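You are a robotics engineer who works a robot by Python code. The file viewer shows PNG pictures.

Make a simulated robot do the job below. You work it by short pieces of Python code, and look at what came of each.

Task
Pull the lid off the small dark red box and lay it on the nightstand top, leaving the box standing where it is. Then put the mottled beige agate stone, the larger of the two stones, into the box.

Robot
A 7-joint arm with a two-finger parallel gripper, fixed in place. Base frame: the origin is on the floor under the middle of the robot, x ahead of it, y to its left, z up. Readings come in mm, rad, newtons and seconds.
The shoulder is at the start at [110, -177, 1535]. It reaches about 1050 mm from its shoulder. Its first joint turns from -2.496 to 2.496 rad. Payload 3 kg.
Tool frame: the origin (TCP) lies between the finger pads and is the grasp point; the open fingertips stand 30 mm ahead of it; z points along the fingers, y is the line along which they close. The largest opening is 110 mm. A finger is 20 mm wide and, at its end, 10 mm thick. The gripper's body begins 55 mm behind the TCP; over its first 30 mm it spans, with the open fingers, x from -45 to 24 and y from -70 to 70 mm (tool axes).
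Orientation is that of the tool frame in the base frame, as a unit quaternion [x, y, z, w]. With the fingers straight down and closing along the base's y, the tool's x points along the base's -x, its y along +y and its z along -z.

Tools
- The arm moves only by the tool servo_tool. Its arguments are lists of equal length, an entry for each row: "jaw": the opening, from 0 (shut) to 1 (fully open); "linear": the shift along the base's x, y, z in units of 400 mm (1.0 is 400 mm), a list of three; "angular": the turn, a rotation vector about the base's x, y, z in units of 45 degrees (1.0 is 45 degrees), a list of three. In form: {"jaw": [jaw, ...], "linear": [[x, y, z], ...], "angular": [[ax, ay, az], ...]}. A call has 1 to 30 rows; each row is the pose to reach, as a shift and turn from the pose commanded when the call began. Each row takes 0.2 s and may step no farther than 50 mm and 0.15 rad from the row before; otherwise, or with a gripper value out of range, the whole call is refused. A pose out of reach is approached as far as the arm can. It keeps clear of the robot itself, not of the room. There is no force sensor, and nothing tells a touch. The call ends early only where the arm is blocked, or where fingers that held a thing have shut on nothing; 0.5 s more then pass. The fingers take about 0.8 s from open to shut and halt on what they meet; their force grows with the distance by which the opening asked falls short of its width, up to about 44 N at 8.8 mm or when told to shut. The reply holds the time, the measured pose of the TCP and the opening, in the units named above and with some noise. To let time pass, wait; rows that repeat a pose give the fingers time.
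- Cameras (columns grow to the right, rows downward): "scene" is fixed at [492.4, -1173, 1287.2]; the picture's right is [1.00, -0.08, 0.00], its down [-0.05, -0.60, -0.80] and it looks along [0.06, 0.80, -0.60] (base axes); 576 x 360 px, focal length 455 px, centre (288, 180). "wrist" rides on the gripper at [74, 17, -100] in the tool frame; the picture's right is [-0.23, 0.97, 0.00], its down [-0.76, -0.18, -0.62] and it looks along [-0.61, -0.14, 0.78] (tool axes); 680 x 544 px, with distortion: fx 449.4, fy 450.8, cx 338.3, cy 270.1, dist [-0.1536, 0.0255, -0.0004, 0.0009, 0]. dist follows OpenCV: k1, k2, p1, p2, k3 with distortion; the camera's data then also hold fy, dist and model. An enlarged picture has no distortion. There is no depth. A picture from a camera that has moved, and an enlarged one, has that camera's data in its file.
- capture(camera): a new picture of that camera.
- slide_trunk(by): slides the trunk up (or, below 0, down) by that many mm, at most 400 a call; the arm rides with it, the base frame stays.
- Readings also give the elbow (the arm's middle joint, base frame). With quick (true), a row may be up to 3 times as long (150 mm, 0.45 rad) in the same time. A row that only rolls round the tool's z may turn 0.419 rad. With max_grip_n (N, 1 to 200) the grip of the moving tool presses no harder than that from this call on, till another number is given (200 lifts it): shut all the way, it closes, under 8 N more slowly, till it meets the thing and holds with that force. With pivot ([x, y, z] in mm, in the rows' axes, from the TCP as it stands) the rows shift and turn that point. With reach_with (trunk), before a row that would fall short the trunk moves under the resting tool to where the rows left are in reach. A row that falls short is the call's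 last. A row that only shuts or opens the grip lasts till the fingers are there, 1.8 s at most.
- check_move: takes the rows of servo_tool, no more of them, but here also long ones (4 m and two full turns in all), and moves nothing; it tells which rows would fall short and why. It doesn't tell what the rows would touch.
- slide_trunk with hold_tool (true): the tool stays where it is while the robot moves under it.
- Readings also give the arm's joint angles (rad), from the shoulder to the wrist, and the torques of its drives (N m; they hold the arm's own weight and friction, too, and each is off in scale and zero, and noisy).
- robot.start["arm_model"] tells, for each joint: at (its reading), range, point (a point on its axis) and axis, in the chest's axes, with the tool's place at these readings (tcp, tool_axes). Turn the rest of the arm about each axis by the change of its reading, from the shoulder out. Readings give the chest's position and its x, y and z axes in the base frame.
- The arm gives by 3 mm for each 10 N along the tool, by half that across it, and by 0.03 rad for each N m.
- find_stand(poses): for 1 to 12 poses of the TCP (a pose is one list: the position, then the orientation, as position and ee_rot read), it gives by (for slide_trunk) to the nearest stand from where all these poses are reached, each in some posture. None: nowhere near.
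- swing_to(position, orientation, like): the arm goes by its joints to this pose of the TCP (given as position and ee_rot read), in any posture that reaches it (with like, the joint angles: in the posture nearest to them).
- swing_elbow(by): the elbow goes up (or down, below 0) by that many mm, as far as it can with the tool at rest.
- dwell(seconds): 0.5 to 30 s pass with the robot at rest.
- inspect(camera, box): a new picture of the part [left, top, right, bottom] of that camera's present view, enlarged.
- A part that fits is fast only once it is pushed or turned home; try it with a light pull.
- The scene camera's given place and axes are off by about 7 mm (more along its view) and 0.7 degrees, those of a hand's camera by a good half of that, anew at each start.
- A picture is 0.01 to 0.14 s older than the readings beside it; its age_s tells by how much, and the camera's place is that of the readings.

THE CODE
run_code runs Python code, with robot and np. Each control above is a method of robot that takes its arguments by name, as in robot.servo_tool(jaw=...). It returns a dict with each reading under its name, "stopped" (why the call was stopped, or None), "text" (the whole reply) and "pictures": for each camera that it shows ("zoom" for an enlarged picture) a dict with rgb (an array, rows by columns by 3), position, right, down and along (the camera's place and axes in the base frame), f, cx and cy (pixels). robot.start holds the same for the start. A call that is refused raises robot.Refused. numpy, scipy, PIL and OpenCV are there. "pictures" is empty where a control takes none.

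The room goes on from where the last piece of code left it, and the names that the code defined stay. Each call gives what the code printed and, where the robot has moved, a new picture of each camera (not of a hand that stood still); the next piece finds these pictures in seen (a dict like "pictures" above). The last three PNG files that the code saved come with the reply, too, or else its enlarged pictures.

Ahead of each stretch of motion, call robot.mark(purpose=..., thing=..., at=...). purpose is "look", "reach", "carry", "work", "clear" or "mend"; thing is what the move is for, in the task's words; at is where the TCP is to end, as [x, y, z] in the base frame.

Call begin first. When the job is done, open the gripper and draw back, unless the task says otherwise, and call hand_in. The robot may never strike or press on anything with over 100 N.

Request:
begin()

```text
The code runs in /workdir/runs/start0.
time: 0.0
position: [343.1, -680.3, 1039.4]
ee_rot: [-0.001, 1.0, 0.0, 0.0]
grip_width: 110.1
joint angles: [0.487, 0.218, 0.62, 0.3, 1.018, -0.688, -0.89]
joint torques: [-0.27, 12.46, 7.9, 1.99, 0.13, -0.12, 0.07]
elbow: [209.4, -510.0, 1237.8]
trunk travel left (down, up): [-842.0, 48.0]
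chest position: [0.5, -4.6, 1451.2]
chest axes: [[1.0, -0.0004, -0.0008], [0.0004, 1.0, 0.0029], [0.0008, -0.0029, 1.0]]
at 0 s; pictures: scene, wrist
```

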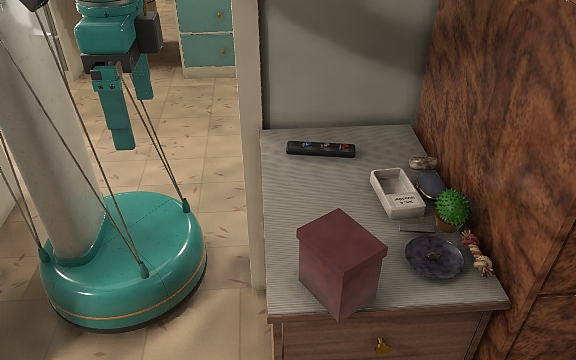

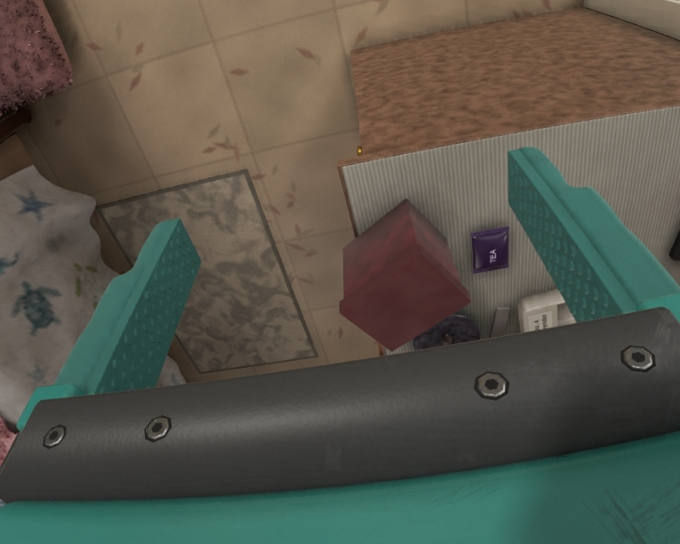

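```python
import numpy as np, cv2
from PIL import Image
s=robot.start
print({k:v for k,v in s.items() if k not in('pictures','text')})
for k,p in s['pictures'].items():
    print(k,{a:b for a,b in p.items() if a!='rgb'})
z1=robot.inspect(camera='scene',box=[250,110,530,340])
z2=robot.inspect(camera='scene',box=[380,140,490,240])
z3=robot.inspect(camera='scene',box=[280,200,410,330])
for z in (z1,z2,z3):
    p=z['pictures']['zoom'];print(p['rgb'].shape,{a:b for a,b in p.items() if a!='rgb'})
```

```text
{'stopped': None, 'time': 0.0, 'position': [343.1, -680.3, 1039.4], 'ee_rot': [-0.001, 1.0, 0.0, 0.0], 'grip_width': 110.1, 'joint angles': [0.487, 0.218, 0.62, 0.3, 1.018, -0.688, -0.89], 'joint torques': [-0.27, 12.46, 7.9, 1.99, 0.13, -0.12, 0.07], 'elbow': [209.4, -510.0, 1237.8], 'trunk travel left (down, up)': [-842.0, 48.0], 'chest position': [0.5, -4.6, 1451.2], 'chest axes': [[1.0, -0.0004, -0.0008], [0.0004, 1.0, 0.0029], [0.0008, -0.0029, 1.0]], 'arm_model': {'at': [0.48747, 0.21834, 0.62012, 0.2995, 1.0177, -0.68766, -0.88994], 'range': [[-2.46091, 2.46091], [-0.41888, 0.64577], [-0.62832, 0.62832], [-0.29671, 0.64577], [-2.86234, 2.86234], [-0.68068, 0.68068], [-3.00197, 3.00197]], 'point': [[108.7, -172.7, 85.7], [145.7, -192.8, -121.8], [191.6, -260.2, -215.3], [207.0, -505.8, -206.6], [243.2, -550.3, -175.5], [342.2, -672.7, -210.0], [342.3, -673.0, -270.0]], 'axis': [[0.0008, -0.0029, -1.0], [-1.4051, -2.6506, 0.0066], [-1.4005, 0.7394, -1.2215], [-2.6466, -0.059, 2.9986], [0.5545, -0.6827, 0.4759], [-2.3312, -1.8882, 0.0075], [0.0006, -0.0047, -1.0]], 'slides': [False, False, False, False, False, False, False], 'tcp': [342.3, -673.6, -405.0], 'tool_axes': [[-1.0, 0.0, -0.0006], [0.0, 1.0, -0.0047], [0.0006, -0.0047, -1.0]]}}
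scene {'position': array([  492.4, -1173. ,  1287.2]), 'right': array([ 0.997 , -0.0769,  0.    ]), 'down': array([-0.0459, -0.5955, -0.802 ]), 'along': array([ 0.0617,  0.7997, -0.5973]), 'f': 454.8, 'cx': 288.0, 'cy': 180.0, 'age_s': 0.102}
wrist {'position': array([ 269.5, -662.7, 1139.9]), 'right': array([ 2.260e-01,  9.741e-01, -4.000e-04]), 'down': array([ 0.7617, -0.1766,  0.6235]), 'along': array([ 0.6072, -0.1412, -0.7819]), 'f': 449.4, 'cx': 338.3, 'cy': 270.1, 'fy': 450.8, 'dist': array([-0.1536,  0.0255, -0.0004,  0.0009,  0.    ]), 'model': 'radial', 'age_s': 0.107}
(360, 576, 3) {'position': array([  492.4, -1173. ,  1287.2]), 'right': array([ 0.997 , -0.0769,  0.    ]), 'down': array([-0.0459, -0.5955, -0.802 ]), 'along': array([ 0.0617,  0.7997, -0.5973]), 'f': 711.8, 'cx': 128.3, 'cy': 109.6, 'age_s': 0.102}
(360, 576, 3) {'position': array([  492.4, -1173. ,  1287.2]), 'right': array([ 0.997 , -0.0769,  0.    ]), 'down': array([-0.0459, -0.5955, -0.802 ]), 'along': array([ 0.0617,  0.7997, -0.5973]), 'f': 1637.2, 'cx': -241.2, 'cy': 144.0, 'age_s': 0.102}
(360, 576, 3) {'position': array([  492.4, -1173. ,  1287.2]), 'right': array([ 0.997 , -0.0769,  0.    ]), 'down': array([-0.0459, -0.5955, -0.802 ]), 'along': array([ 0.0617,  0.7997, -0.5973]), 'f': 1259.4, 'cx': 130.2, 'cy': -55.4, 'age_s': 0.102}
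at 0 s; pictures: 002_zoom.png, 003_zoom.png, 004_zoom.png
```

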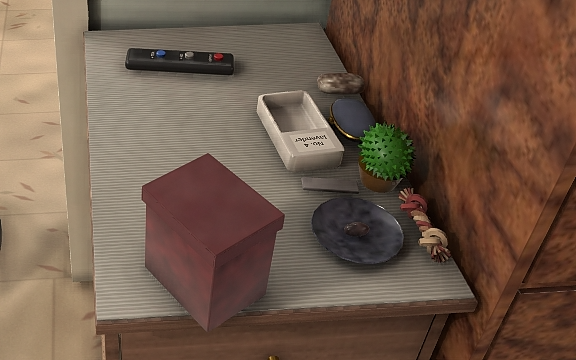

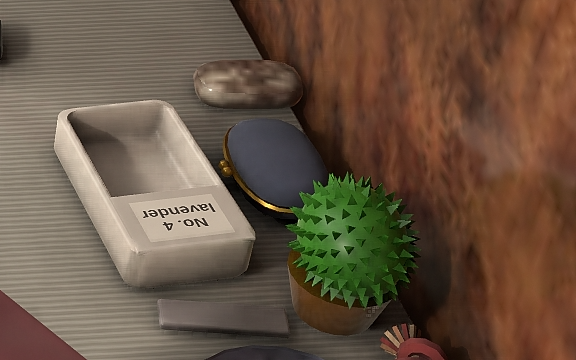

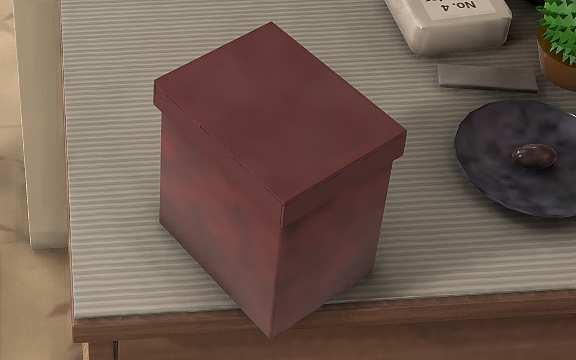

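```python
def cam(p): return p
def ray(p,u,v):
    if 'dist' in p and p.get('dist') is not None:
        K=np.array([[p['f'],0,p['cx']],[0,p.get('fy',p['f']),p['cy']],[0,0,1]])
        x,y=cv2.undistortPointsIter(np.array([[[u,v]]],float),K,np.array(p['dist'],float),None,None,(3,100,1e-9))[0,0]
    else:
        x=(u-p['cx'])/p['f'];y=(v-p['cy'])/p.get('fy',p['f'])
    d=p['right']*x+p['down']*y+p['along']
    return np.array(p['position'],float),d/np.linalg.norm(d)
def onz(p,u,v,z):
    o,d=ray(p,u,v);return o+d*(z-o[2])/d[2]
def tri(*obs):
    A=np.zeros((3,3));b=np.zeros(3);R=[]
    for p,u,v in obs:
        o,d=ray(p,u,v);M=np.eye(3)-np.outer(d,d);A+=M;b+=M@o;R.append((o,M))
    X=np.linalg.solve(A,b)
    return X,[round(float(np.linalg.norm(M@(X-o))),1) for o,M in R]
def proj(p,X):
    X=np.atleast_2d(np.array(X,float))-p['position']
    c=np.stack([X@p['right'],X@p['down'],X@p['along']],1)
    x=c[:,0]/c[:,2];y=c[:,1]/c[:,2]
    if p.get('dist') is not None:
        k1,k2,p1,p2,k3=p['dist'];r=x*x+y*y;q=1+k1*r+k2*r*r+k3*r**3
        x,y=x*q+2*p1*x*y+p2*(r+2*x*x),y*q+p1*(r+2*y*y)+2*p2*x*y
    return np.stack([x*p['f']+p['cx'],y*p.get('fy',p['f'])+p['cy']],1)
def save(p,name,k=2):
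    im=Image.fromarray(p['rgb']);im.resize((im.width*k,im.height*k),Image.LANCZOS).save(name)
np.set_printoptions(precision=3,suppress=True)
S0=s['pictures']['scene'];W0=s['pictures']['wrist']
Zbox=z3['pictures']['zoom'];Zst=z2['pictures']['zoom'];Zall=z1['pictures']['zoom']
w1=robot.inspect(camera='wrist',box=[320,180,540,370])['pictures']['zoom']
w2=robot.inspect(camera='wrist',box=[300,0,680,304])['pictures']['zoom']
print({a:b for a,b in w1.items() if a!='rgb'})
save(w1,'a.png');save(Zbox,'b.png');save(w2,'c.png')
```

```text
{'position': array([ 269.5, -662.7, 1139.9]), 'right': array([ 0.226,  0.974, -0.   ]), 'down': array([ 0.762, -0.177,  0.624]), 'along': array([ 0.607, -0.141, -0.782]), 'f': 1244.2, 'cx': 75.0, 'cy': 258.2, 'age_s': 0.107}
at 0 s; pictures: a.png, b.png, c.png
```

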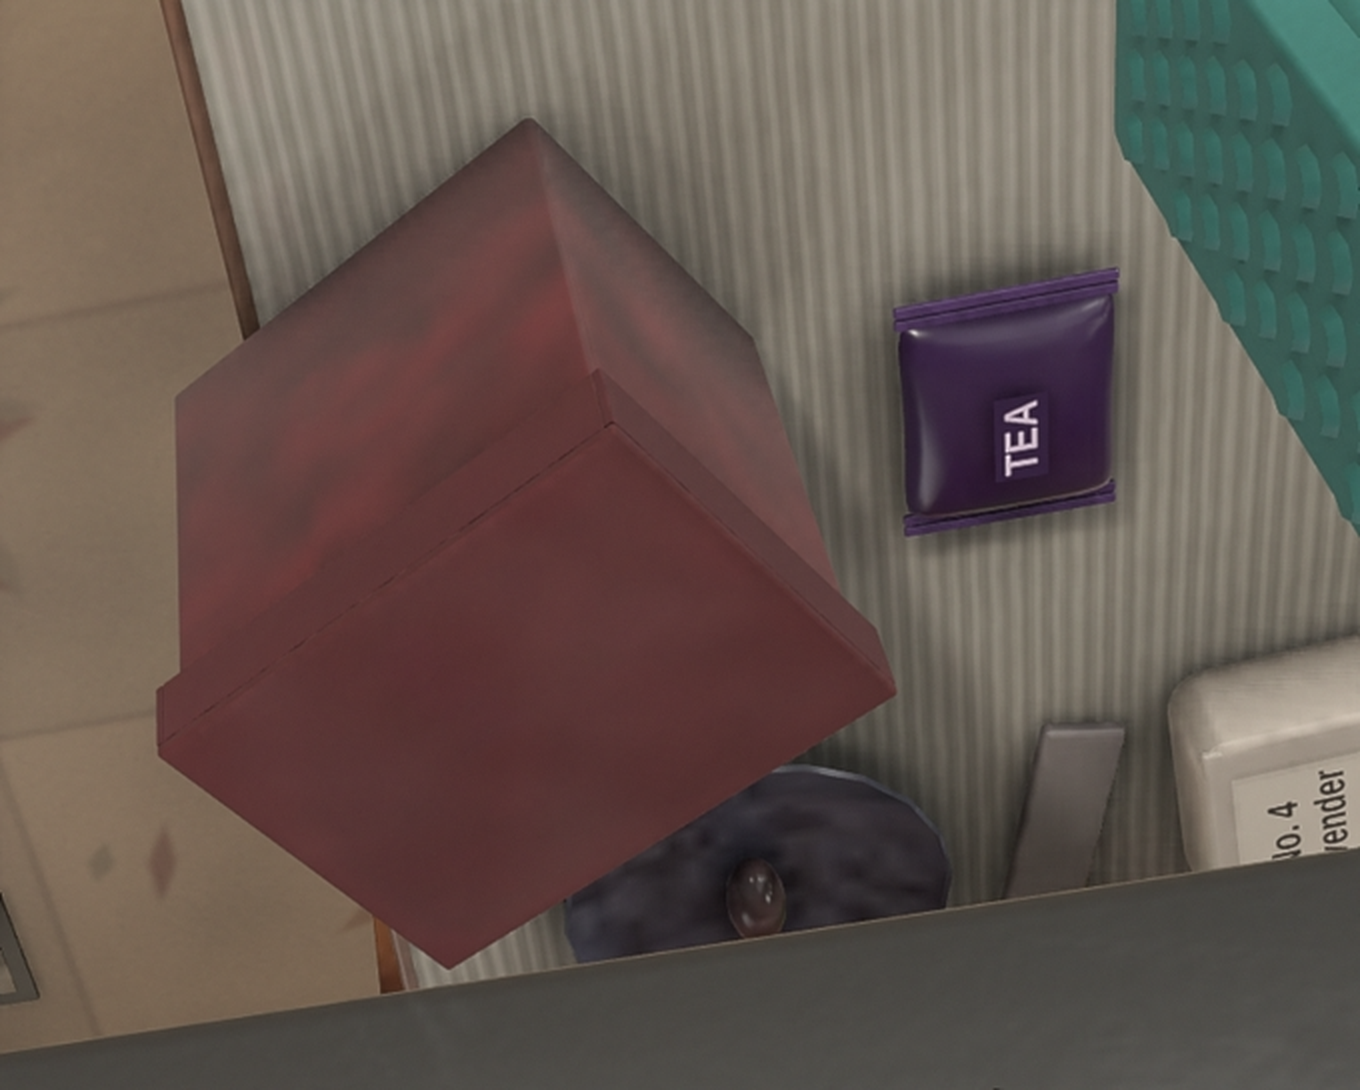

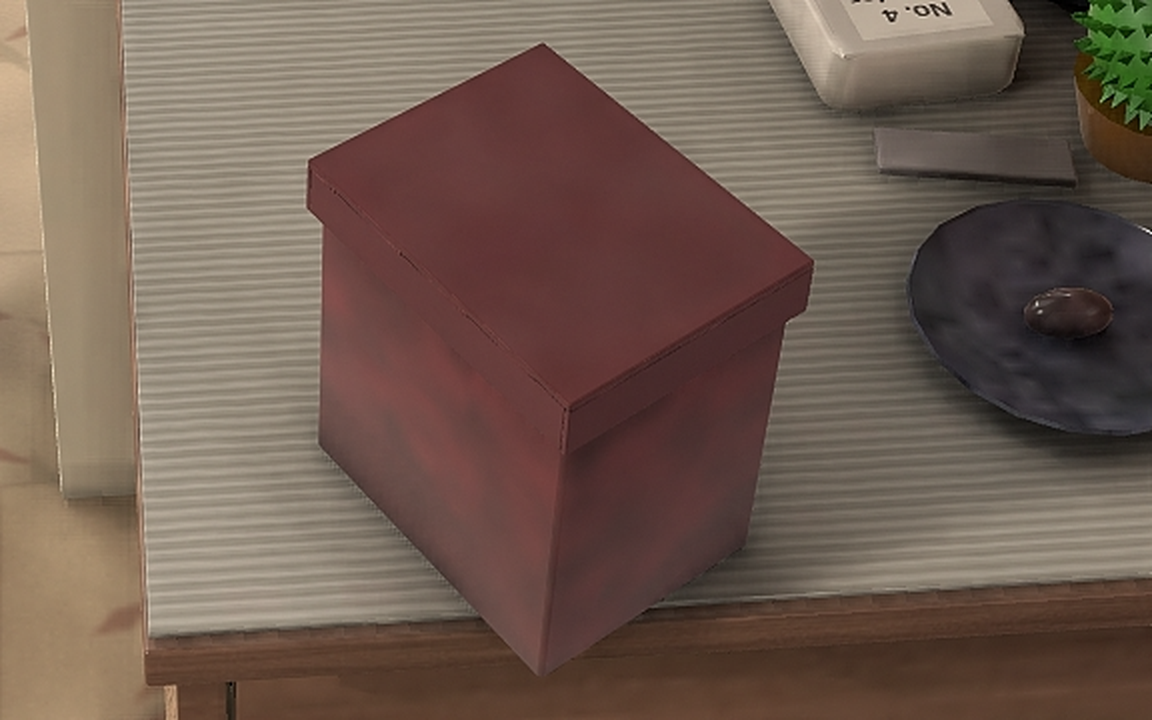

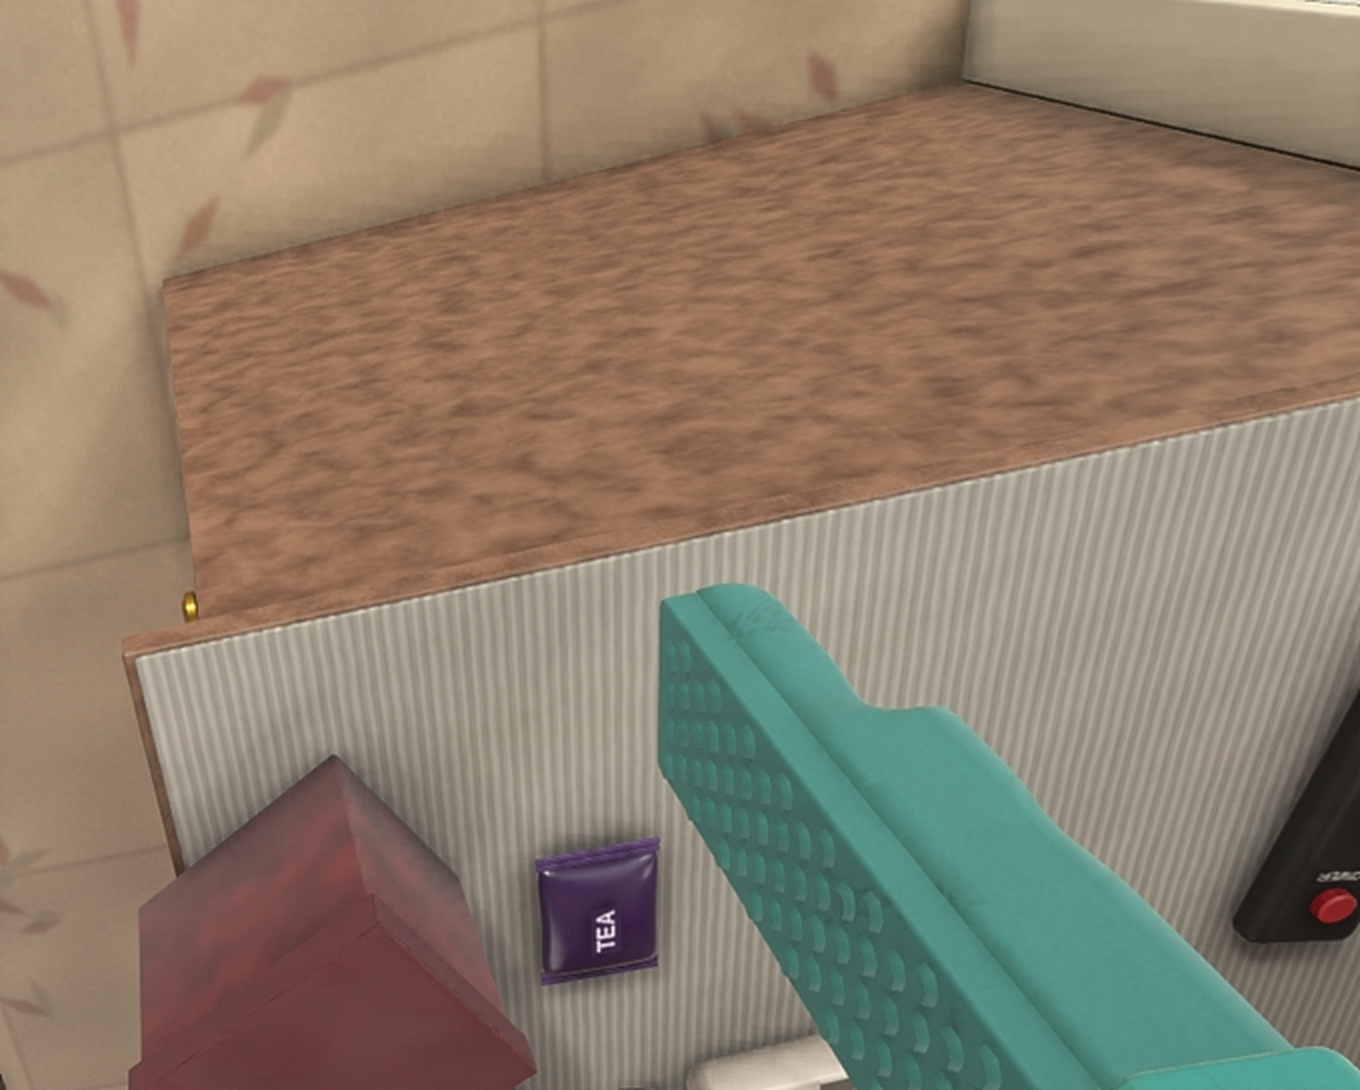

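```python
def h(u,v,k=2): return ((u+.5)/k-.5,(v+.5)/k-.5)
def h(u,v,k=2): return (u/k,v/k)
P={}
for n,a,b in [('L',(309,161),(611,423)),('B',(543,43),(896,690)),('R',(814,262),(450,968)),('F',(567,408),(159,750)),('bL',(318,443),(529,118)),('bF',(541,677),(175,400)),('lL',(308,207),(598,370)),('lF',(565,453),(157,690)),('small',(1069,312),(756,897)),('bar1',(874,128),(1124,727)),('bar2',(877,168),(1045,727))]:
    P[n],e=tri((Zbox,*h(*a)),(w1,*h(*b)));print(n,P[n],e)
print('tablecorner',tri((Zbox,*h(148,638)),(w2,*h(135,658))))
for a,b in ['LB','BR','RF','FL']:
    d=P[b]-P[a];print(a,b,np.linalg.norm(d),np.degrees(np.arctan2(d[1],d[0])))
print(np.mean([P[k] for k in 'LBRF'],0))
print('red button',tri((Zall,219,56),(w2,*h(1335,905))))
```

```text
L [ 545.068 -640.825  787.69 ] [3.7, 3.7]
B [ 621.387 -594.517  787.841] [3.8, 3.8]
R [ 681.264 -690.988  787.038] [3.0, 3.0]
F [ 604.275 -737.159  786.776] [2.5, 2.5]
bL [ 549.67  -642.508  669.23 ] [2.7, 2.7]
bF [ 605.967 -733.396  668.098] [2.4, 2.4]
lL [ 545.304 -641.052  770.258] [3.2, 3.2]
lF [ 604.733 -737.418  769.192] [2.8, 2.8]
small [ 800.763 -614.047  676.386] [4.1, 4.1]
bar1 [ 763.358 -515.31   671.296] [4.2, 4.2]
bar2 [ 759.06  -535.272  670.753] [4.0, 4.0]
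tablecorner (array([ 493.251, -709.494,  666.461]), [2.2, 2.2])
L B 89.26907219491127 31.24808186343891
B R 113.54523379329977 -58.17338159259423
R F 89.7724603739963 -149.0479630674184
F L 113.0782897562309 121.57466924485924
[ 612.999 -665.872  787.336]
red button (array([ 701.616, -254.368,  689.714]), [6.3, 6.3])
at 0 s; pictures: none, as the robot has not moved
```

```python
T=668
for n,uv,z in [('tabFL',(97,319),T),('tabFR',(476,298),T),('tabBL',(84,32),T),('tabBR',(320,23),T),('remL',(126,68),T),('remR',(234,75),T),('soapFL',(289,171),T),('soapFR',(341,166),T),('soapBL',(259,95),T+25),('stoneL',(318,83),T+12),('stoneR',(363,83),T+12)]:
    print(n,onz(Zall,*uv,z))
for uv in [(895,310),(1118,270),(1114,500),(905,535)]: print('tea',onz(w1,*h(*uv),T+2))
print('edge',onz(w2,*h(135,658),T),onz(w2,*h(1359,398),T),onz(w2,*h(183,865),T))
Zs=robot.inspect(camera='scene',box=[385,140,481,200])['pictures']['zoom']
Zg=robot.inspect(camera='scene',box=[0,0,256,160])['pictures']['zoom']
save(Zs,'a.png');save(Zg,'b.png');save(S0,'c.png')
```

```text
tabFL [ 495.637 -706.394  668.   ]
tabFR [ 902.79  -710.636  668.   ]
tabBL [ 498.052 -117.161  668.   ]
tabBR [ 908.475 -117.998  668.   ]
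remL [ 561.203 -233.953  668.   ]
remR [ 727.499 -266.654  668.   ]
soapFL [ 755.165 -493.885  668.   ]
soapFR [ 825.952 -489.44   668.   ]
soapBL [ 743.757 -356.869  693.   ]
stoneL [ 844.653 -315.216  680.   ]
stoneR [ 912.113 -320.419  680.   ]
tea [ 614.249 -569.658  670.   ]
tea [ 614.6   -520.573  670.   ]
tea [ 681.761 -520.846  670.   ]
tea [ 681.432 -570.197  670.   ]
edge [ 490.39  -710.243  668.   ] [ 491.203 -297.559  668.   ] [ 584.906 -711.4    668.   ]
at 0 s; pictures: a.png, b.png, c.png
```

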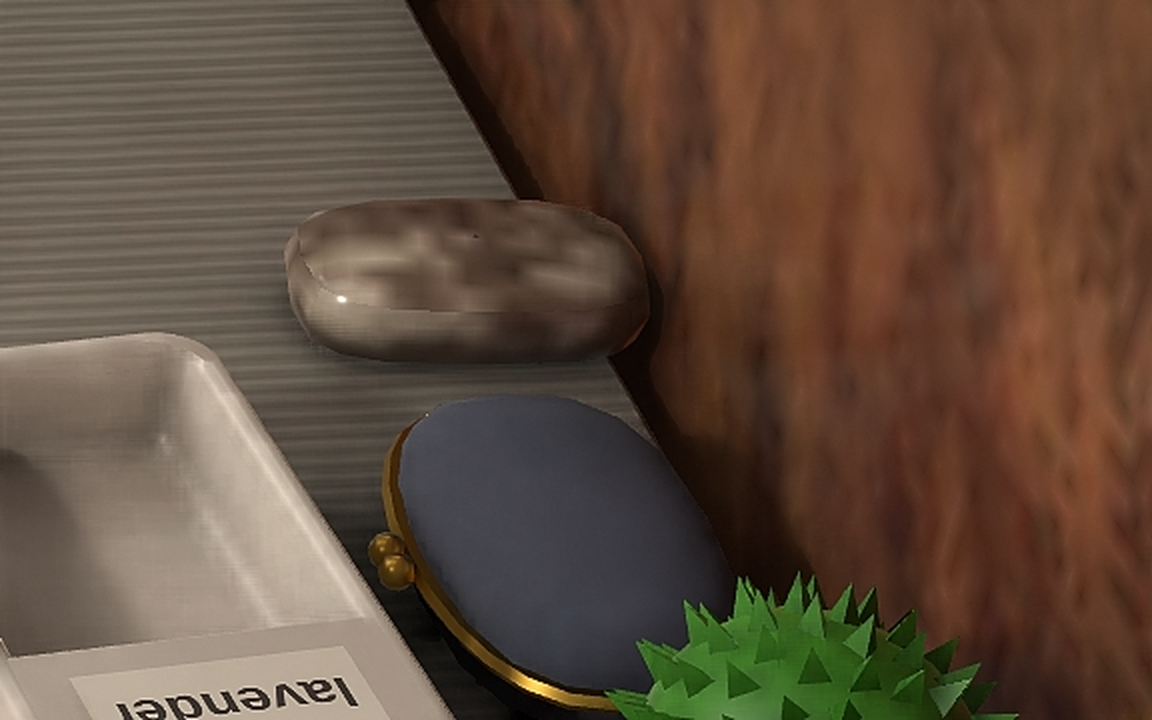

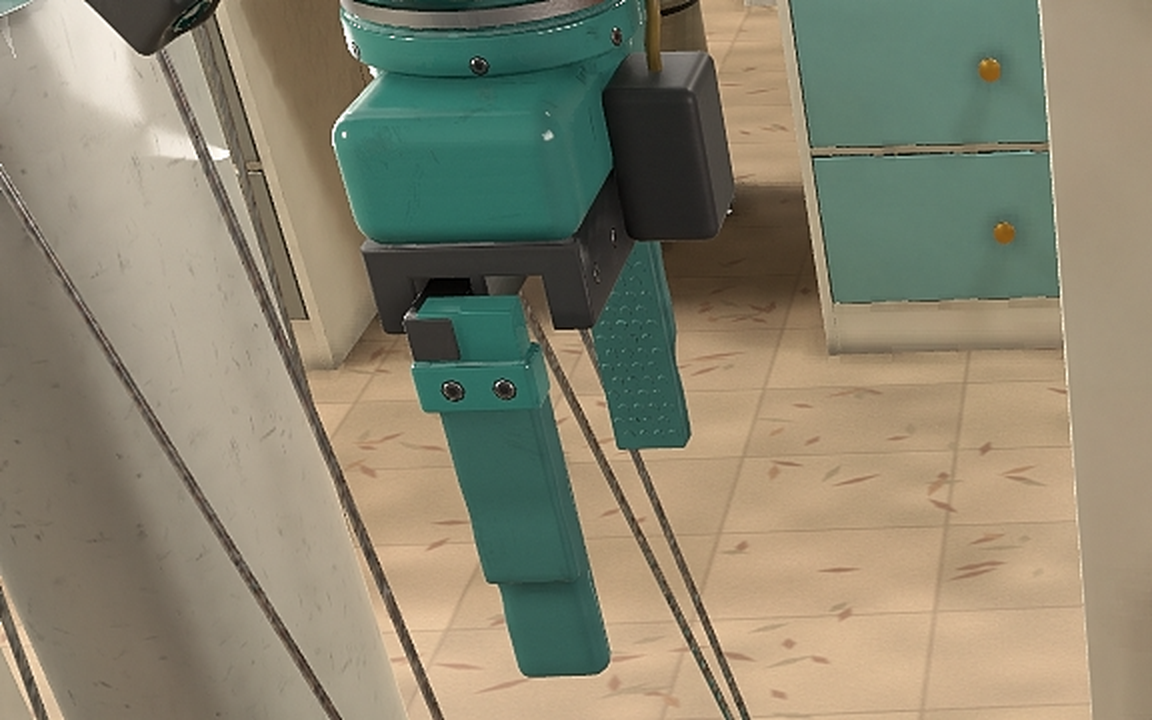

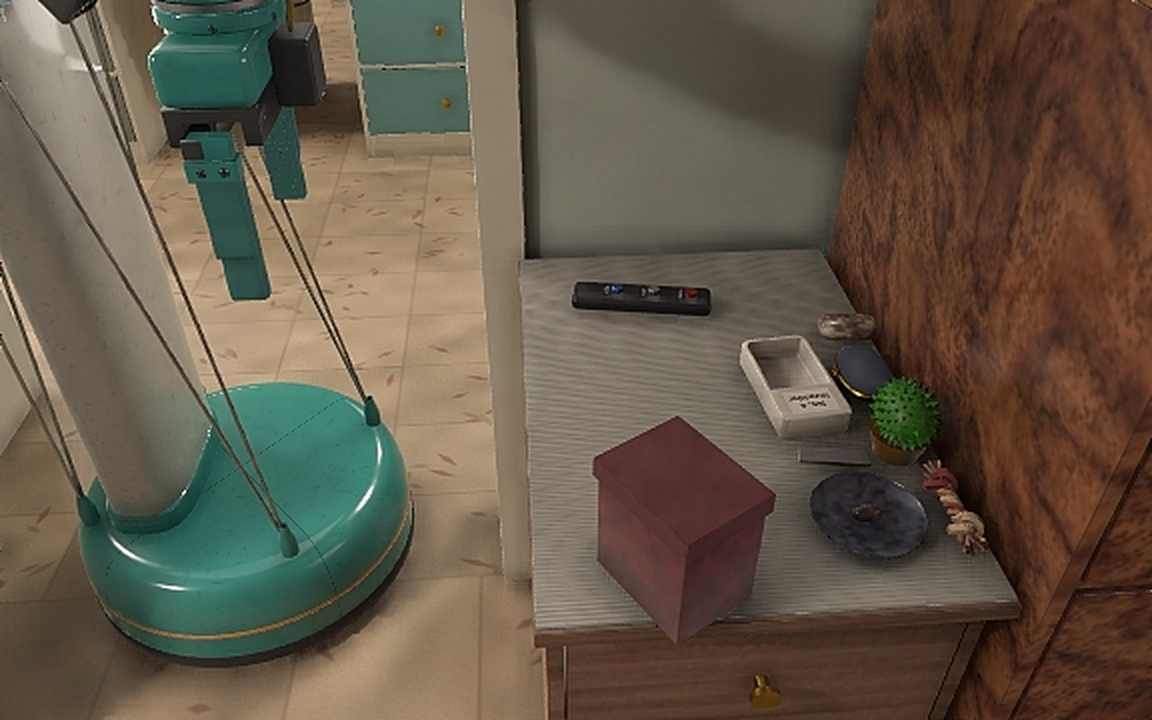

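```python
from scipy.spatial.transform import Rotation as Rot, Slerp
R0=Rot.from_quat([0,1,0,0])
def ori(yaw=0,tilt=0): return Rot.from_euler('z',yaw,degrees=True)*Rot.from_euler('y',-tilt,degrees=True)*R0
print(ori(0,40).as_matrix())
def pose(p,R): return [float(x) for x in p]+[float(x) for x in R.as_quat()]
poses=[pose([613,-666,880],ori(-58.8)),pose([613,-666,803],ori(-58.8)),pose([590,-420,700],ori(-58.8)),pose([860,-318,695],ori(0,40)),pose([790,-318,790],ori(0,40)),pose([613,-666,735],ori(-58.8)),pose([613,-666,880],ori(-58.8))]
print(robot.find_stand(poses=poses)['text'])
for p in poses: print(robot.find_stand(poses=[p])['text'])
AM=s['arm_model']
def fk(q,chest=np.array([0.5,-4.6,1451.2])):
    Rm=np.eye(3);t=np.zeros(3);pts=[]
    for i in range(7):
        a=np.array(AM['axis'][i]);p=np.array(AM['point'][i])
        pts.append(Rm@p+t+chest)
        Ri=Rot.from_rotvec(a*(q[i]-AM['at'][i])).as_matrix()
        t=t+Rm@(p-Ri@p);Rm=Rm@Ri
    return Rm@np.array(AM['tcp'])+t+chest,Rm@np.array(AM['tool_axes']).T,np.array(pts)
from scipy.optimize import least_squares
rng=np.array(AM['range']);sc=np.array([np.linalg.norm(a) for a in AM['axis']])
def ik(p,R,dz,q0):
    ch=np.array([0.5,-4.6,1445+dz])
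    def f(q):
        x,M,_=fk(q,ch)
        return np.r_[x-p,200*(Rot.from_matrix(M)*R.inv()).as_rotvec(),1.0*(q-q0)*sc]
    r=least_squares(f,np.clip(q0,rng[:,0]+1e-3,rng[:,1]-1e-3),bounds=(rng[:,0],rng[:,1]))
    return r.x,np.linalg.norm(r.fun[:6]),fk(r.x,ch)[2]
for dz in (-100,-150,-200,-250):
    q=np.array(s['joint angles']);print(dz)
    for p in poses:
        q,e,pts=ik(np.array(p[:3]),Rot.from_quat(p[3:]),dz,q);print(q,round(e,1),pts[3].round(),pts[5].round())
```

```text
[[-0.766  0.     0.643]
 [ 0.     1.     0.   ]
 [-0.643  0.    -0.766]]
by: None
by: None
by: None
by: -300.0
by: -500.0
by: -300.0
by: None
by: None
-100
[ 0.551  0.336  0.122  0.202  0.12  -0.529  0.3  ] 74.6 [ 386. -455. 1137.] [ 541. -595. 1083.]
[ 0.548  0.295  0.119  0.202  0.131 -0.475  0.313] 92.7 [ 376. -447. 1095.] [ 526. -580. 1017.]
[ 0.24   0.219  0.113  0.201  0.177 -0.476  0.63 ] 16.0 [ 410. -342. 1024.] [ 572. -411.  902.]
[-0.031  0.218  0.112  0.203  0.175 -0.227 -0.085] 130.2 [ 442. -255. 1023.] [ 618. -278.  902.]
[ 0.042  0.249  0.117  0.201  0.311 -0.282 -0.244] 26.6 [ 453. -282. 1052.] [ 639. -306.  947.]
[ 0.543  0.26   0.117  0.202  0.135 -0.427  0.327] 115.2 [ 365. -437. 1062.] [ 509. -563.  963.]
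[ 0.552  0.336  0.122  0.202  0.119 -0.529  0.3  ] 74.6 [ 386. -455. 1137.] [ 541. -595. 1083.]
-150
[ 0.552  0.363  0.123  0.202  0.109 -0.563  0.293] 66.9 [ 390. -459. 1115.] [ 547. -601. 1078.]
[ 0.551  0.321  0.121  0.202  0.124 -0.51   0.304] 80.1 [ 383. -453. 1072.] [ 536. -590. 1009.]
[ 0.347  0.283  0.036  0.139  0.05  -0.469  0.617] 0.0 [ 436. -353. 1030.] [ 590. -420.  895.]
[-0.018  0.239  0.114  0.203  0.2   -0.246 -0.119] 104.2 [ 453. -260.  992.] [ 636. -283.  881.]
[ 0.054  0.278  0.122  0.2    0.333 -0.32  -0.268] 6.0 [ 465. -289. 1029.] [ 658. -315.  940.]
[ 0.547  0.285  0.119  0.202  0.133 -0.462  0.316] 98.1 [ 373. -444. 1036.] [ 521. -575.  952.]
[ 0.552  0.364  0.123  0.202  0.108 -0.563  0.293] 66.9 [ 390. -459. 1115.] [ 547. -601. 1078.]
-200
[ 0.551  0.391  0.124  0.202  0.095 -0.594  0.286] 62.3 [ 394. -461. 1094.] [ 551. -605. 1075.]
[ 0.552  0.349  0.122  0.202  0.115 -0.545  0.297] 70.7 [ 388. -457. 1050.] [ 544. -598. 1004.]
[ 0.354  0.356  0.031  0.044  0.034 -0.416  0.608] 0.0 [ 458. -362. 1054.] [ 590. -420.  895.]
[-0.006  0.262  0.117  0.202  0.222 -0.269 -0.149] 81.1 [ 463. -265.  963.] [ 653. -289.  865.]
[ 0.035  0.254  0.155  0.303  0.349 -0.432 -0.144] 0.0 [ 452. -296.  959.] [ 665. -318.  939.]
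[ 0.55   0.312  0.121  0.202  0.127 -0.498  0.307] 84.3 [ 380. -451. 1012.] [ 532. -586.  944.]
[ 0.552  0.391  0.123  0.202  0.095 -0.594  0.286] 62.3 [ 394. -461. 1094.] [ 551. -605. 1075.]
-250
[ 0.55   0.419  0.124  0.203  0.08  -0.622  0.28 ] 60.6 [ 395. -461. 1072.] [ 553. -607. 1071.]
[ 0.552  0.376  0.123  0.202  0.103 -0.577  0.29 ] 64.4 [ 392. -460. 1028.] [ 549. -604. 1000.]
[ 0.367  0.409  0.021 -0.005  0.018 -0.403  0.613] 0.0 [ 464. -365. 1060.] [ 590. -420.  895.]
[ 0.004  0.287  0.12   0.202  0.239 -0.296 -0.172] 61.4 [ 473. -270.  937.] [ 670. -295.  853.]
[ 0.029  0.258  0.179  0.353  0.38  -0.5   -0.078] 0.0 [ 452. -304.  915.] [ 665. -318.  939.]
[ 0.552  0.339  0.122  0.202  0.118 -0.533  0.299] 73.7 [ 386. -456.  989.] [ 541. -595.  938.]
[ 0.55   0.419  0.123  0.203  0.08  -0.622  0.28 ] 60.6 [ 395. -461. 1072.] [ 553. -607. 1071.]
at 0 s; pictures: scene, wrist
```

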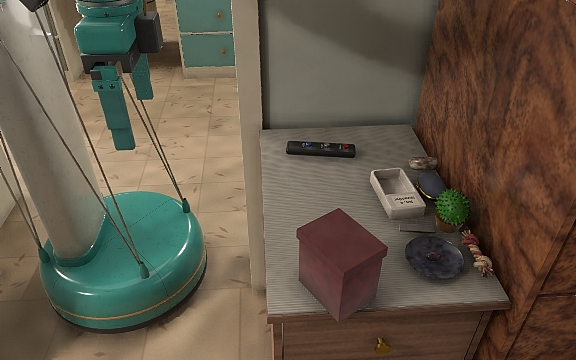

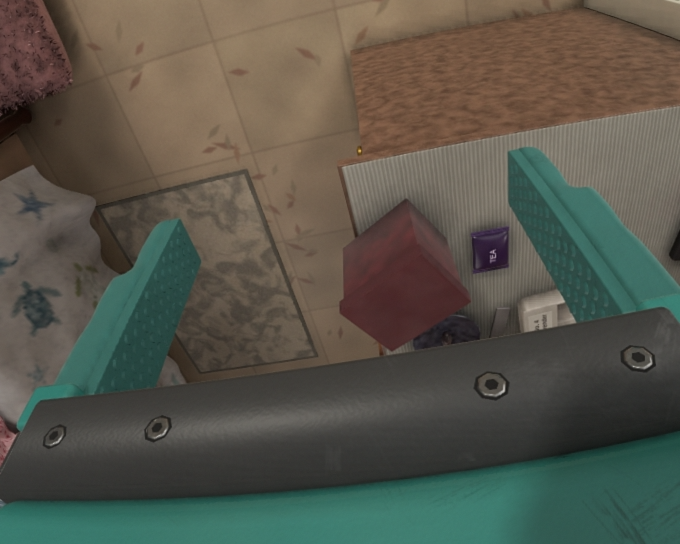

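```python
def tcp_from_tip(tip,R): return np.array(tip,float)-30*R.apply([0,0,1])
C=np.array([613,-666.])
for dz in (-130,-170,-220,-300,-350,-400):
    print('dz',dz)
    for name,tip,yaw,tilts in [('pre',[613,-666,850],-58.8,(20,25,30)),('lid',[613,-666,775],-58.8,(20,25,30,35)),('place',[590,-420,676],-58.8,(30,)),('stone',[873,-318,679],0,(40,45,50)),('in',[607,-656,714],-58.8,(12,15,18,22))]:
        for t in tilts:
            R=ori(yaw,t);q,e,pts=ik(tcp_from_tip(tip,R),R,dz,np.array(s['joint angles']))
            print('  ',name,t,q,round(e,1),pts[3].round(),pts[5].round())
```

```text
. 1030.] [ 521. -549.  932.]
dz -170
   pre 20 [ 0.511  0.364  0.118  0.204  0.001 -0.515  0.323] 13.2 [ 403. -446. 1095.] [ 560. -589. 1060.]
   pre 25 [ 0.486  0.358  0.127  0.206 -0.02  -0.499  0.338] 1.1 [ 406. -441. 1090.] [ 563. -584. 1054.]
   pre 30 [ 0.211  0.3    0.366  0.249  0.274 -0.503  0.371] 0.0 [ 393. -429. 1062.] [ 555. -570. 1045.]
   lid 20 [ 0.51   0.319  0.117  0.203  0.019 -0.459  0.347] 26.5 [ 394. -440. 1049.] [ 547. -578.  987.]
   lid 25 [ 0.496  0.314  0.116  0.204 -0.015 -0.439  0.37 ] 15.3 [ 397. -435. 1044.] [ 548. -572.  979.]
   lid 30 [ 0.477  0.308  0.117  0.204 -0.054 -0.418  0.4  ] 4.9 [ 399. -428. 1038.] [ 550. -566.  970.]
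   lid 35 [ 0.281  0.266  0.271  0.236  0.127 -0.415  0.441] 0.1 [ 391. -418. 1015.] [ 546. -556.  959.]
   place 30 [-0.041  0.059  0.27   0.478  0.09  -0.608  1.076] 0.0 [ 317. -322.  869.] [ 532. -324.  871.]
   stone 40 [-0.008  0.25   0.116  0.203  0.219 -0.259 -0.142] 86.2 [ 458. -264.  982.] [ 644. -288.  878.]
   stone 45 [-0.004  0.243  0.115  0.203  0.232 -0.235 -0.147] 82.1 [ 454. -265.  976.] [ 638. -287.  868.]
   stone 50 [-0.002  0.236  0.114  0.204  0.242 -0.21  -0.149] 79.4 [ 450. -266.  969.] [ 632. -287.  858.]
   in 12 [ 0.52   0.291  0.118  0.203  0.075 -0.449  0.343] 52.5 [ 383. -438. 1022.] [ 532. -570.  942.]
   in 15 [ 0.513  0.288  0.117  0.203  0.058 -0.438  0.353] 45.7 [ 384. -435. 1019.] [ 533. -567.  938.]
   in 18 [ 0.505  0.285  0.116  0.203  0.04  -0.427  0.365] 39.1 [ 385. -432. 1016.] [ 533. -564.  933.]
   in 22 [ 0.494  0.281  0.116  0.203  0.013 -0.41   0.385] 30.7 [ 386. -428. 1011.] [ 533. -559.  927.]
dz -220
   pre 20 [ 0.511  0.394  0.118  0.204 -0.014 -0.549  0.308] 8.7 [ 407. -447. 1076.] [ 564. -593. 1060.]
   pre 25 [ 0.327  0.363  0.269  0.234  0.13  -0.552  0.305] 0.1 [ 406. -438. 1056.] [ 564. -585. 1054.]
   pre 30 [ 0.153  0.316  0.43   0.261  0.34  -0.541  0.355] 0.0 [ 392. -430. 1037.] [ 555. -570. 1045.]
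   lid 20 [ 0.511  0.349  0.118  0.203  0.008 -0.497  0.331] 16.7 [ 401. -444. 1030.] [ 556. -586.  986.]
   lid 25 [ 0.496  0.344  0.118  0.204 -0.024 -0.479  0.35 ] 4.9 [ 404. -439. 1025.] [ 559. -581.  979.]
   lid 30 [ 0.268  0.299  0.308  0.24   0.199 -0.48   0.374] 0.0 [ 396. -429. 1001.] [ 555. -570.  970.]
   lid 35 [ 0.13   0.254  0.429  0.259  0.358 -0.462  0.449] 0.0 [ 381. -421.  987.] [ 546. -556.  959.]
   place 30 [ 0.003  0.073  0.289  0.523  0.154 -0.674  1.064] 0.0 [ 321. -338.  830.] [ 532. -324.  871.]
   stone 40 [ 0.003  0.274  0.119  0.202  0.239 -0.285 -0.169] 64.8 [ 468. -269.  955.] [ 661. -294.  864.]
   stone 45 [ 0.009  0.267  0.118  0.202  0.261 -0.259 -0.183] 59.5 [ 464. -271.  948.] [ 656. -294.  853.]
   stone 50 [ 0.015  0.259  0.117  0.203  0.284 -0.232 -0.197] 55.7 [ 460. -273.  940.] [ 650. -294.  842.]
   in 12 [ 0.523  0.32   0.119  0.203  0.067 -0.488  0.329] 39.4 [ 390. -444. 1000.] [ 544. -581.  937.]
   in 15 [ 0.516  0.317  0.118  0.203  0.05  -0.477  0.338] 32.2 [ 392. -442.  997.] [ 545. -578.  933.]
   in 18 [ 0.508  0.314  0.118  0.203  0.033 -0.466  0.349] 25.2 [ 393. -439.  995.] [ 546. -575.  929.]
   in 22 [ 0.497  0.311  0.117  0.204  0.006 -0.451  0.366] 16.1 [ 395. -435.  991.] [ 547. -571.  923.]
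dz -300
   pre 20 [ 0.51   0.441  0.116  0.204 -0.044 -0.594  0.284] 8.3 [ 408. -446. 1045.] [ 565. -593. 1059.]
   pre 25 [ 0.308  0.409  0.28   0.24   0.089 -0.604  0.264] 0.1 [ 411. -437. 1022.] [ 564. -585. 1054.]
   pre 30 [ 0.139  0.365  0.442  0.272  0.29  -0.597  0.303] 0.0 [ 398. -430. 1000.] [ 555. -570. 1045.]
   lid 20 [ 0.511  0.396  0.118  0.204 -0.016 -0.552  0.306] 8.4 [ 407. -448.  999.] [ 564. -593.  985.]
   lid 25 [ 0.32   0.365  0.274  0.235  0.135 -0.556  0.303] 0.1 [ 406. -438.  978.] [ 564. -585.  979.]
   lid 30 [ 0.149  0.318  0.434  0.262  0.342 -0.544  0.352] 0.0 [ 392. -430.  960.] [ 555. -570.  970.]
   lid 35 [ 0.045  0.275  0.538  0.274  0.49  -0.518  0.423] 0.0 [ 377. -424.  951.] [ 546. -556.  959.]
   place 30 [-0.07   0.105  0.583  0.535  0.815 -0.681  1.413] 0.0 [ 333. -405.  862.] [ 532. -324.  871.]
   stone 40 [ 0.015  0.317  0.124  0.201  0.258 -0.334 -0.196] 38.2 [ 483. -276.  917.] [ 686. -303.  852.]
   stone 45 [ 0.024  0.31   0.124  0.201  0.291 -0.307 -0.218] 30.8 [ 480. -279.  910.] [ 681. -305.  840.]
   stone 50 [ 0.036  0.301  0.123  0.201  0.332 -0.278 -0.248] 25.0 [ 476. -283.  901.] [ 676. -306.  827.]
   in 12 [ 0.524  0.366  0.12   0.203  0.048 -0.546  0.31 ] 25.6 [ 399. -450.  967.] [ 557. -592.  933.]
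   in 15 [ 0.518  0.364  0.119  0.203  0.031 -0.537  0.317] 18.0 [ 401. -448.  965.] [ 559. -590.  930.]
   in 18 [ 0.51   0.362  0.119  0.204  0.014 -0.527  0.324] 10.5 [ 403. -445.  963.] [ 560. -587.  927.]
   in 22 [ 0.48   0.357  0.134  0.207  0.007 -0.516  0.334] 0.7 [ 406. -441.  958.] [ 563. -583.  923.]
dz -350
   pre 20 [ 0.509  0.469  0.112  0.204 -0.066 -0.618  0.27 ] 12.1 [ 407. -443. 1025.] [ 561. -589. 1057.]
   pre 25 [ 0.401  0.455  0.19   0.223 -0.037 -0.617  0.252] 0.1 [ 413. -437. 1013.] [ 564. -585. 1054.]
   pre 30 [ 0.17   0.407  0.398  0.272  0.178 -0.626  0.257] 0.0 [ 406. -428.  981.] [ 555. -570. 1045.]
   lid 20 [ 0.51   0.426  0.117  0.204 -0.034 -0.581  0.291] 7.5 [ 408. -447.  980.] [ 565. -594.  985.]
   lid 25 [ 0.297  0.392  0.293  0.241  0.124 -0.59   0.278] 0.0 [ 409. -437.  956.] [ 564. -585.  979.]
   lid 30 [ 0.135  0.347  0.449  0.269  0.324 -0.58   0.322] 0.0 [ 395. -430.  937.] [ 555. -570.  970.]
   lid 35 [ 0.033  0.305  0.557  0.282  0.481 -0.554  0.389] 0.0 [ 379. -424.  927.] [ 546. -556.  959.]
   place 30 [-0.026  0.142  0.628  0.543  0.985 -0.681  1.423] 13.0 [ 332. -421.  848.] [ 527. -334.  866.]
   stone 40 [ 0.018  0.346  0.127  0.2    0.258 -0.368 -0.202] 26.7 [ 490. -278.  897.] [ 698. -307.  849.]
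   stone 45 [ 0.029  0.339  0.127  0.2    0.296 -0.341 -0.226] 18.1 [ 488. -283.  889.] [ 694. -310.  837.]
   stone 50 [ 0.041  0.33   0.128  0.2    0.343 -0.311 -0.259] 10.8 [ 484. -288.  881.] [ 689. -313.  824.]
   in 12 [ 0.524  0.395  0.12   0.203  0.032 -0.579  0.299] 21.4 [ 403. -452.  948.] [ 561. -596.  932.]
   in 15 [ 0.517  0.394  0.119  0.203  0.015 -0.57   0.304] 13.5 [ 405. -450.  946.] [ 563. -594.  930.]
   in 18 [ 0.509  0.392  0.119  0.204 -0.001 -0.561  0.31 ] 5.8 [ 407. -447.  944.] [ 565. -591.  927.]
   in 22 [ 0.315  0.361  0.281  0.234  0.162 -0.568  0.305] 0.1 [ 405. -439.  925.] [ 563. -584.  923.]
dz -400
   pre 20 [ 0.507  0.498  0.109  0.203 -0.089 -0.637  0.256] 18.9 [ 403. -439. 1005.] [ 554. -584. 1054.]
   pre 25 [ 0.495  0.496  0.107  0.204 -0.119 -0.623  0.26 ] 5.6 [ 407. -435. 1003.] [ 558. -580. 1051.]
   pre 30 [ 0.247  0.458  0.307  0.258  0.014 -0.643  0.214] 0.0 [ 415. -425.  970.] [ 555. -570. 1045.]
   lid 20 [ 0.509  0.455  0.114  0.204 -0.055 -0.607  0.277] 9.9 [ 408. -445.  960.] [ 563. -591.  983.]
   lid 25 [ 0.337  0.43   0.249  0.235  0.037 -0.614  0.253] 0.1 [ 413. -437.  940.] [ 564. -585.  979.]
   lid 30 [ 0.151  0.385  0.425  0.273  0.241 -0.612  0.281] 0.0 [ 402. -429.  915.] [ 555. -570.  970.]
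   lid 35 [ 0.044  0.345  0.541  0.29   0.408 -0.591  0.342] 0.0 [ 386. -424.  902.] [ 546. -556.  959.]
   place 30 [ 0.06   0.184  0.628  0.557  1.104 -0.681  1.399] 33.1 [ 325. -440.  821.] [ 516. -349.  857.]
   stone 40 [ 0.018  0.376  0.13   0.2    0.252 -0.401 -0.202] 19.1 [ 496. -280.  877.] [ 706. -311.  847.]
   stone 45 [ 0.029  0.369  0.131  0.2    0.291 -0.376 -0.225] 9.4 [ 493. -284.  870.] [ 703. -314.  836.]
   stone 50 [ 0.033  0.359  0.14   0.201  0.348 -0.348 -0.258] 0.8 [ 490. -290.  861.] [ 700. -318.  824.]
   in 12 [ 0.523  0.424  0.119  0.203  0.014 -0.608  0.288] 20.3 [ 404. -452.  928.] [ 562. -597.  931.]
   in 15 [ 0.516  0.423  0.118  0.204 -0.003 -0.6    0.291] 12.3 [ 406. -450.  927.] [ 564. -595.  929.]
   in 18 [ 0.508  0.421  0.119  0.204 -0.02  -0.592  0.295] 4.5 [ 408. -447.  925.] [ 566. -593.  927.]
   in 22 [ 0.285  0.386  0.307  0.242  0.16  -0.604  0.282] 0.0 [ 407. -438.  902.] [ 563. -584.  923.]
at 0 s; pictures: none, as the robot has not moved
```

```python
state={'p':np.array(s['position']),'R':Rot.from_quat(s['ee_rot']),'jaw':1.0}
def upd(r,show=True):
    state['p']=np.array(r['position']);state['R']=Rot.from_quat(r['ee_rot']);state['r']=r
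    if show:
        print(r['text']);print('tip',state['p']+30*state['R'].apply([0,0,1]))
    return r
def rows_from(ps,Rs,js):
    p0,Rr=state['p'],state['R']
    return dict(jaw=[float(j) for j in js],linear=[((np.array(p)-p0)/400).tolist() for p in ps],angular=[((R*Rr.inv()).as_rotvec()/(np.pi/4)).tolist() for R in Rs])
def ease(n):
    t=np.arange(1,n+1)/n;return t*t*(3-2*t)
def bez(ctrl,t):
    c=[np.array(x,float) for x in ctrl]
    while len(c)>1: c=[a*(1-t)+b*t for a,b in zip(c[:-1],c[1:])]
    return c[0]
def plan(p,R=None,n=8,jaw=None,via=()):
    R=state['R'] if R is None else R
    jaw=state['jaw'] if jaw is None else jaw
    sl=Slerp([0,1],Rot.concatenate([state['R'],R]));ts=ease(n)
    return rows_from([bez([state['p'],*via,p],t) for t in ts],[sl(t) for t in ts],[state['jaw']+(jaw-state['jaw'])*t for t in ts])
def go(rows,**kw):
    r=robot.servo_tool(**rows,**kw);state['jaw']=rows['jaw'][-1];return upd(r)
RL=ori(-58.6,34)
gL=tcp_from_tip([613,-666,775],RL)
pre=gL-60*RL.apply([0,0,1])
print(gL,pre)
robot.mark(purpose='reach',thing='lid of the small dark red box',at=gL.tolist())
upd(robot.slide_trunk(by=-200))
rows=plan(pre,RL,n=13,via=[(state['p']+pre)/2+[0,0,15]])
print(robot.check_move(**rows)['text'])
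print(robot.check_move(**rows_from([pre,gL,gL+[0,0,45]],[RL]*3,[1]*3))['text'])
```

```text
[ 604.26  -651.681  799.871] [ 586.779 -623.043  849.613]
time: 3.1
position: [344.3, -679.8, 841.7]
ee_rot: [-0.001, 1.0, 0.0, 0.0]
grip_width: 110.1
joint angles: [0.494, 0.22, 0.616, 0.302, 1.014, -0.689, -0.888]
joint torques: [-0.5, 12.56, 7.44, 2.17, 0.05, -0.11, 0.07]
elbow: [205.1, -511.1, 1042.3]
trunk travel left (down, up): [-642.0, 248.0]
chest position: [0.8, -3.1, 1249.9]
chest axes: [[1.0, 0.0, -0.0008], [0.0, 1.0, 0.0029], [0.0008, -0.0029, 1.0]]
tip [ 344.3 -679.8  811.7]
every row is in reach
every row is in reach
at 3 s; pictures: scene, wrist
```

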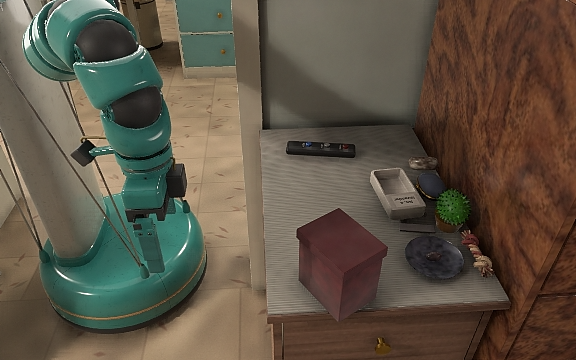

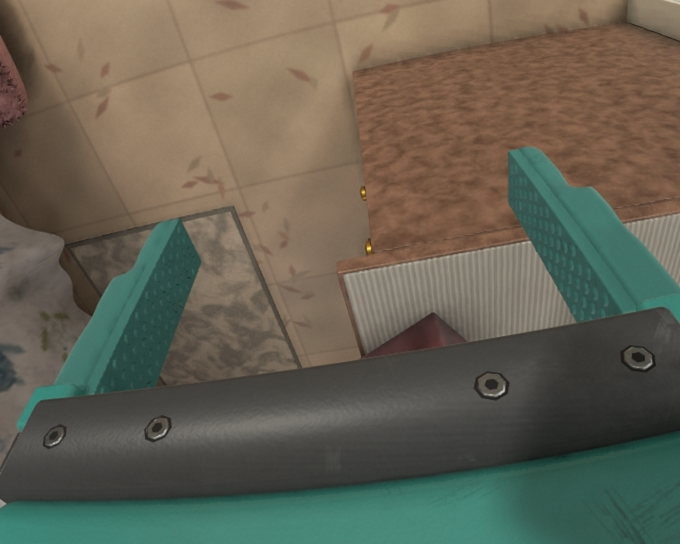

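```python
W1=seen['wrist'];S1=seen['scene'];p1=state['p'].copy()
Zh=robot.inspect(camera='scene',box=[40,110,240,280])['pictures']['zoom']
r=go(rows)
W2=robot.capture(camera='wrist')['pictures']['wrist'];p2=state['p'].copy();R2=state['R']
Z2=robot.inspect(camera='scene',box=[260,130,420,290])['pictures']['zoom']
save(W2,'a.png');save(Z2,'b.png');save(Zh,'c.png')
```

```text
time: 6.7
position: [586.0, -622.5, 848.6]
ee_rot: [0.469, 0.834, -0.141, 0.253]
grip_width: 110.1
joint angles: [0.213, 0.176, 0.503, 0.37, 0.586, -0.527, 0.632]
joint torques: [0.2, 14.93, 7.06, 2.67, -0.59, 0.55, 0.13]
elbow: [320.7, -429.4, 987.9]
joints allow a turn about the tool's z of: [2.793, -3.665]
trunk travel left (down, up): [-642.0, 248.0]
chest position: [1.5, -2.6, 1250.5]
chest axes: [[1.0, 0.0, -0.0013], [0.0, 1.0, 0.0025], [0.0013, -0.0025, 1.0]]
tip [ 594.698 -636.683  823.636]
at 7 s; pictures: scene, wrist, a.png, b.png, c.png
```

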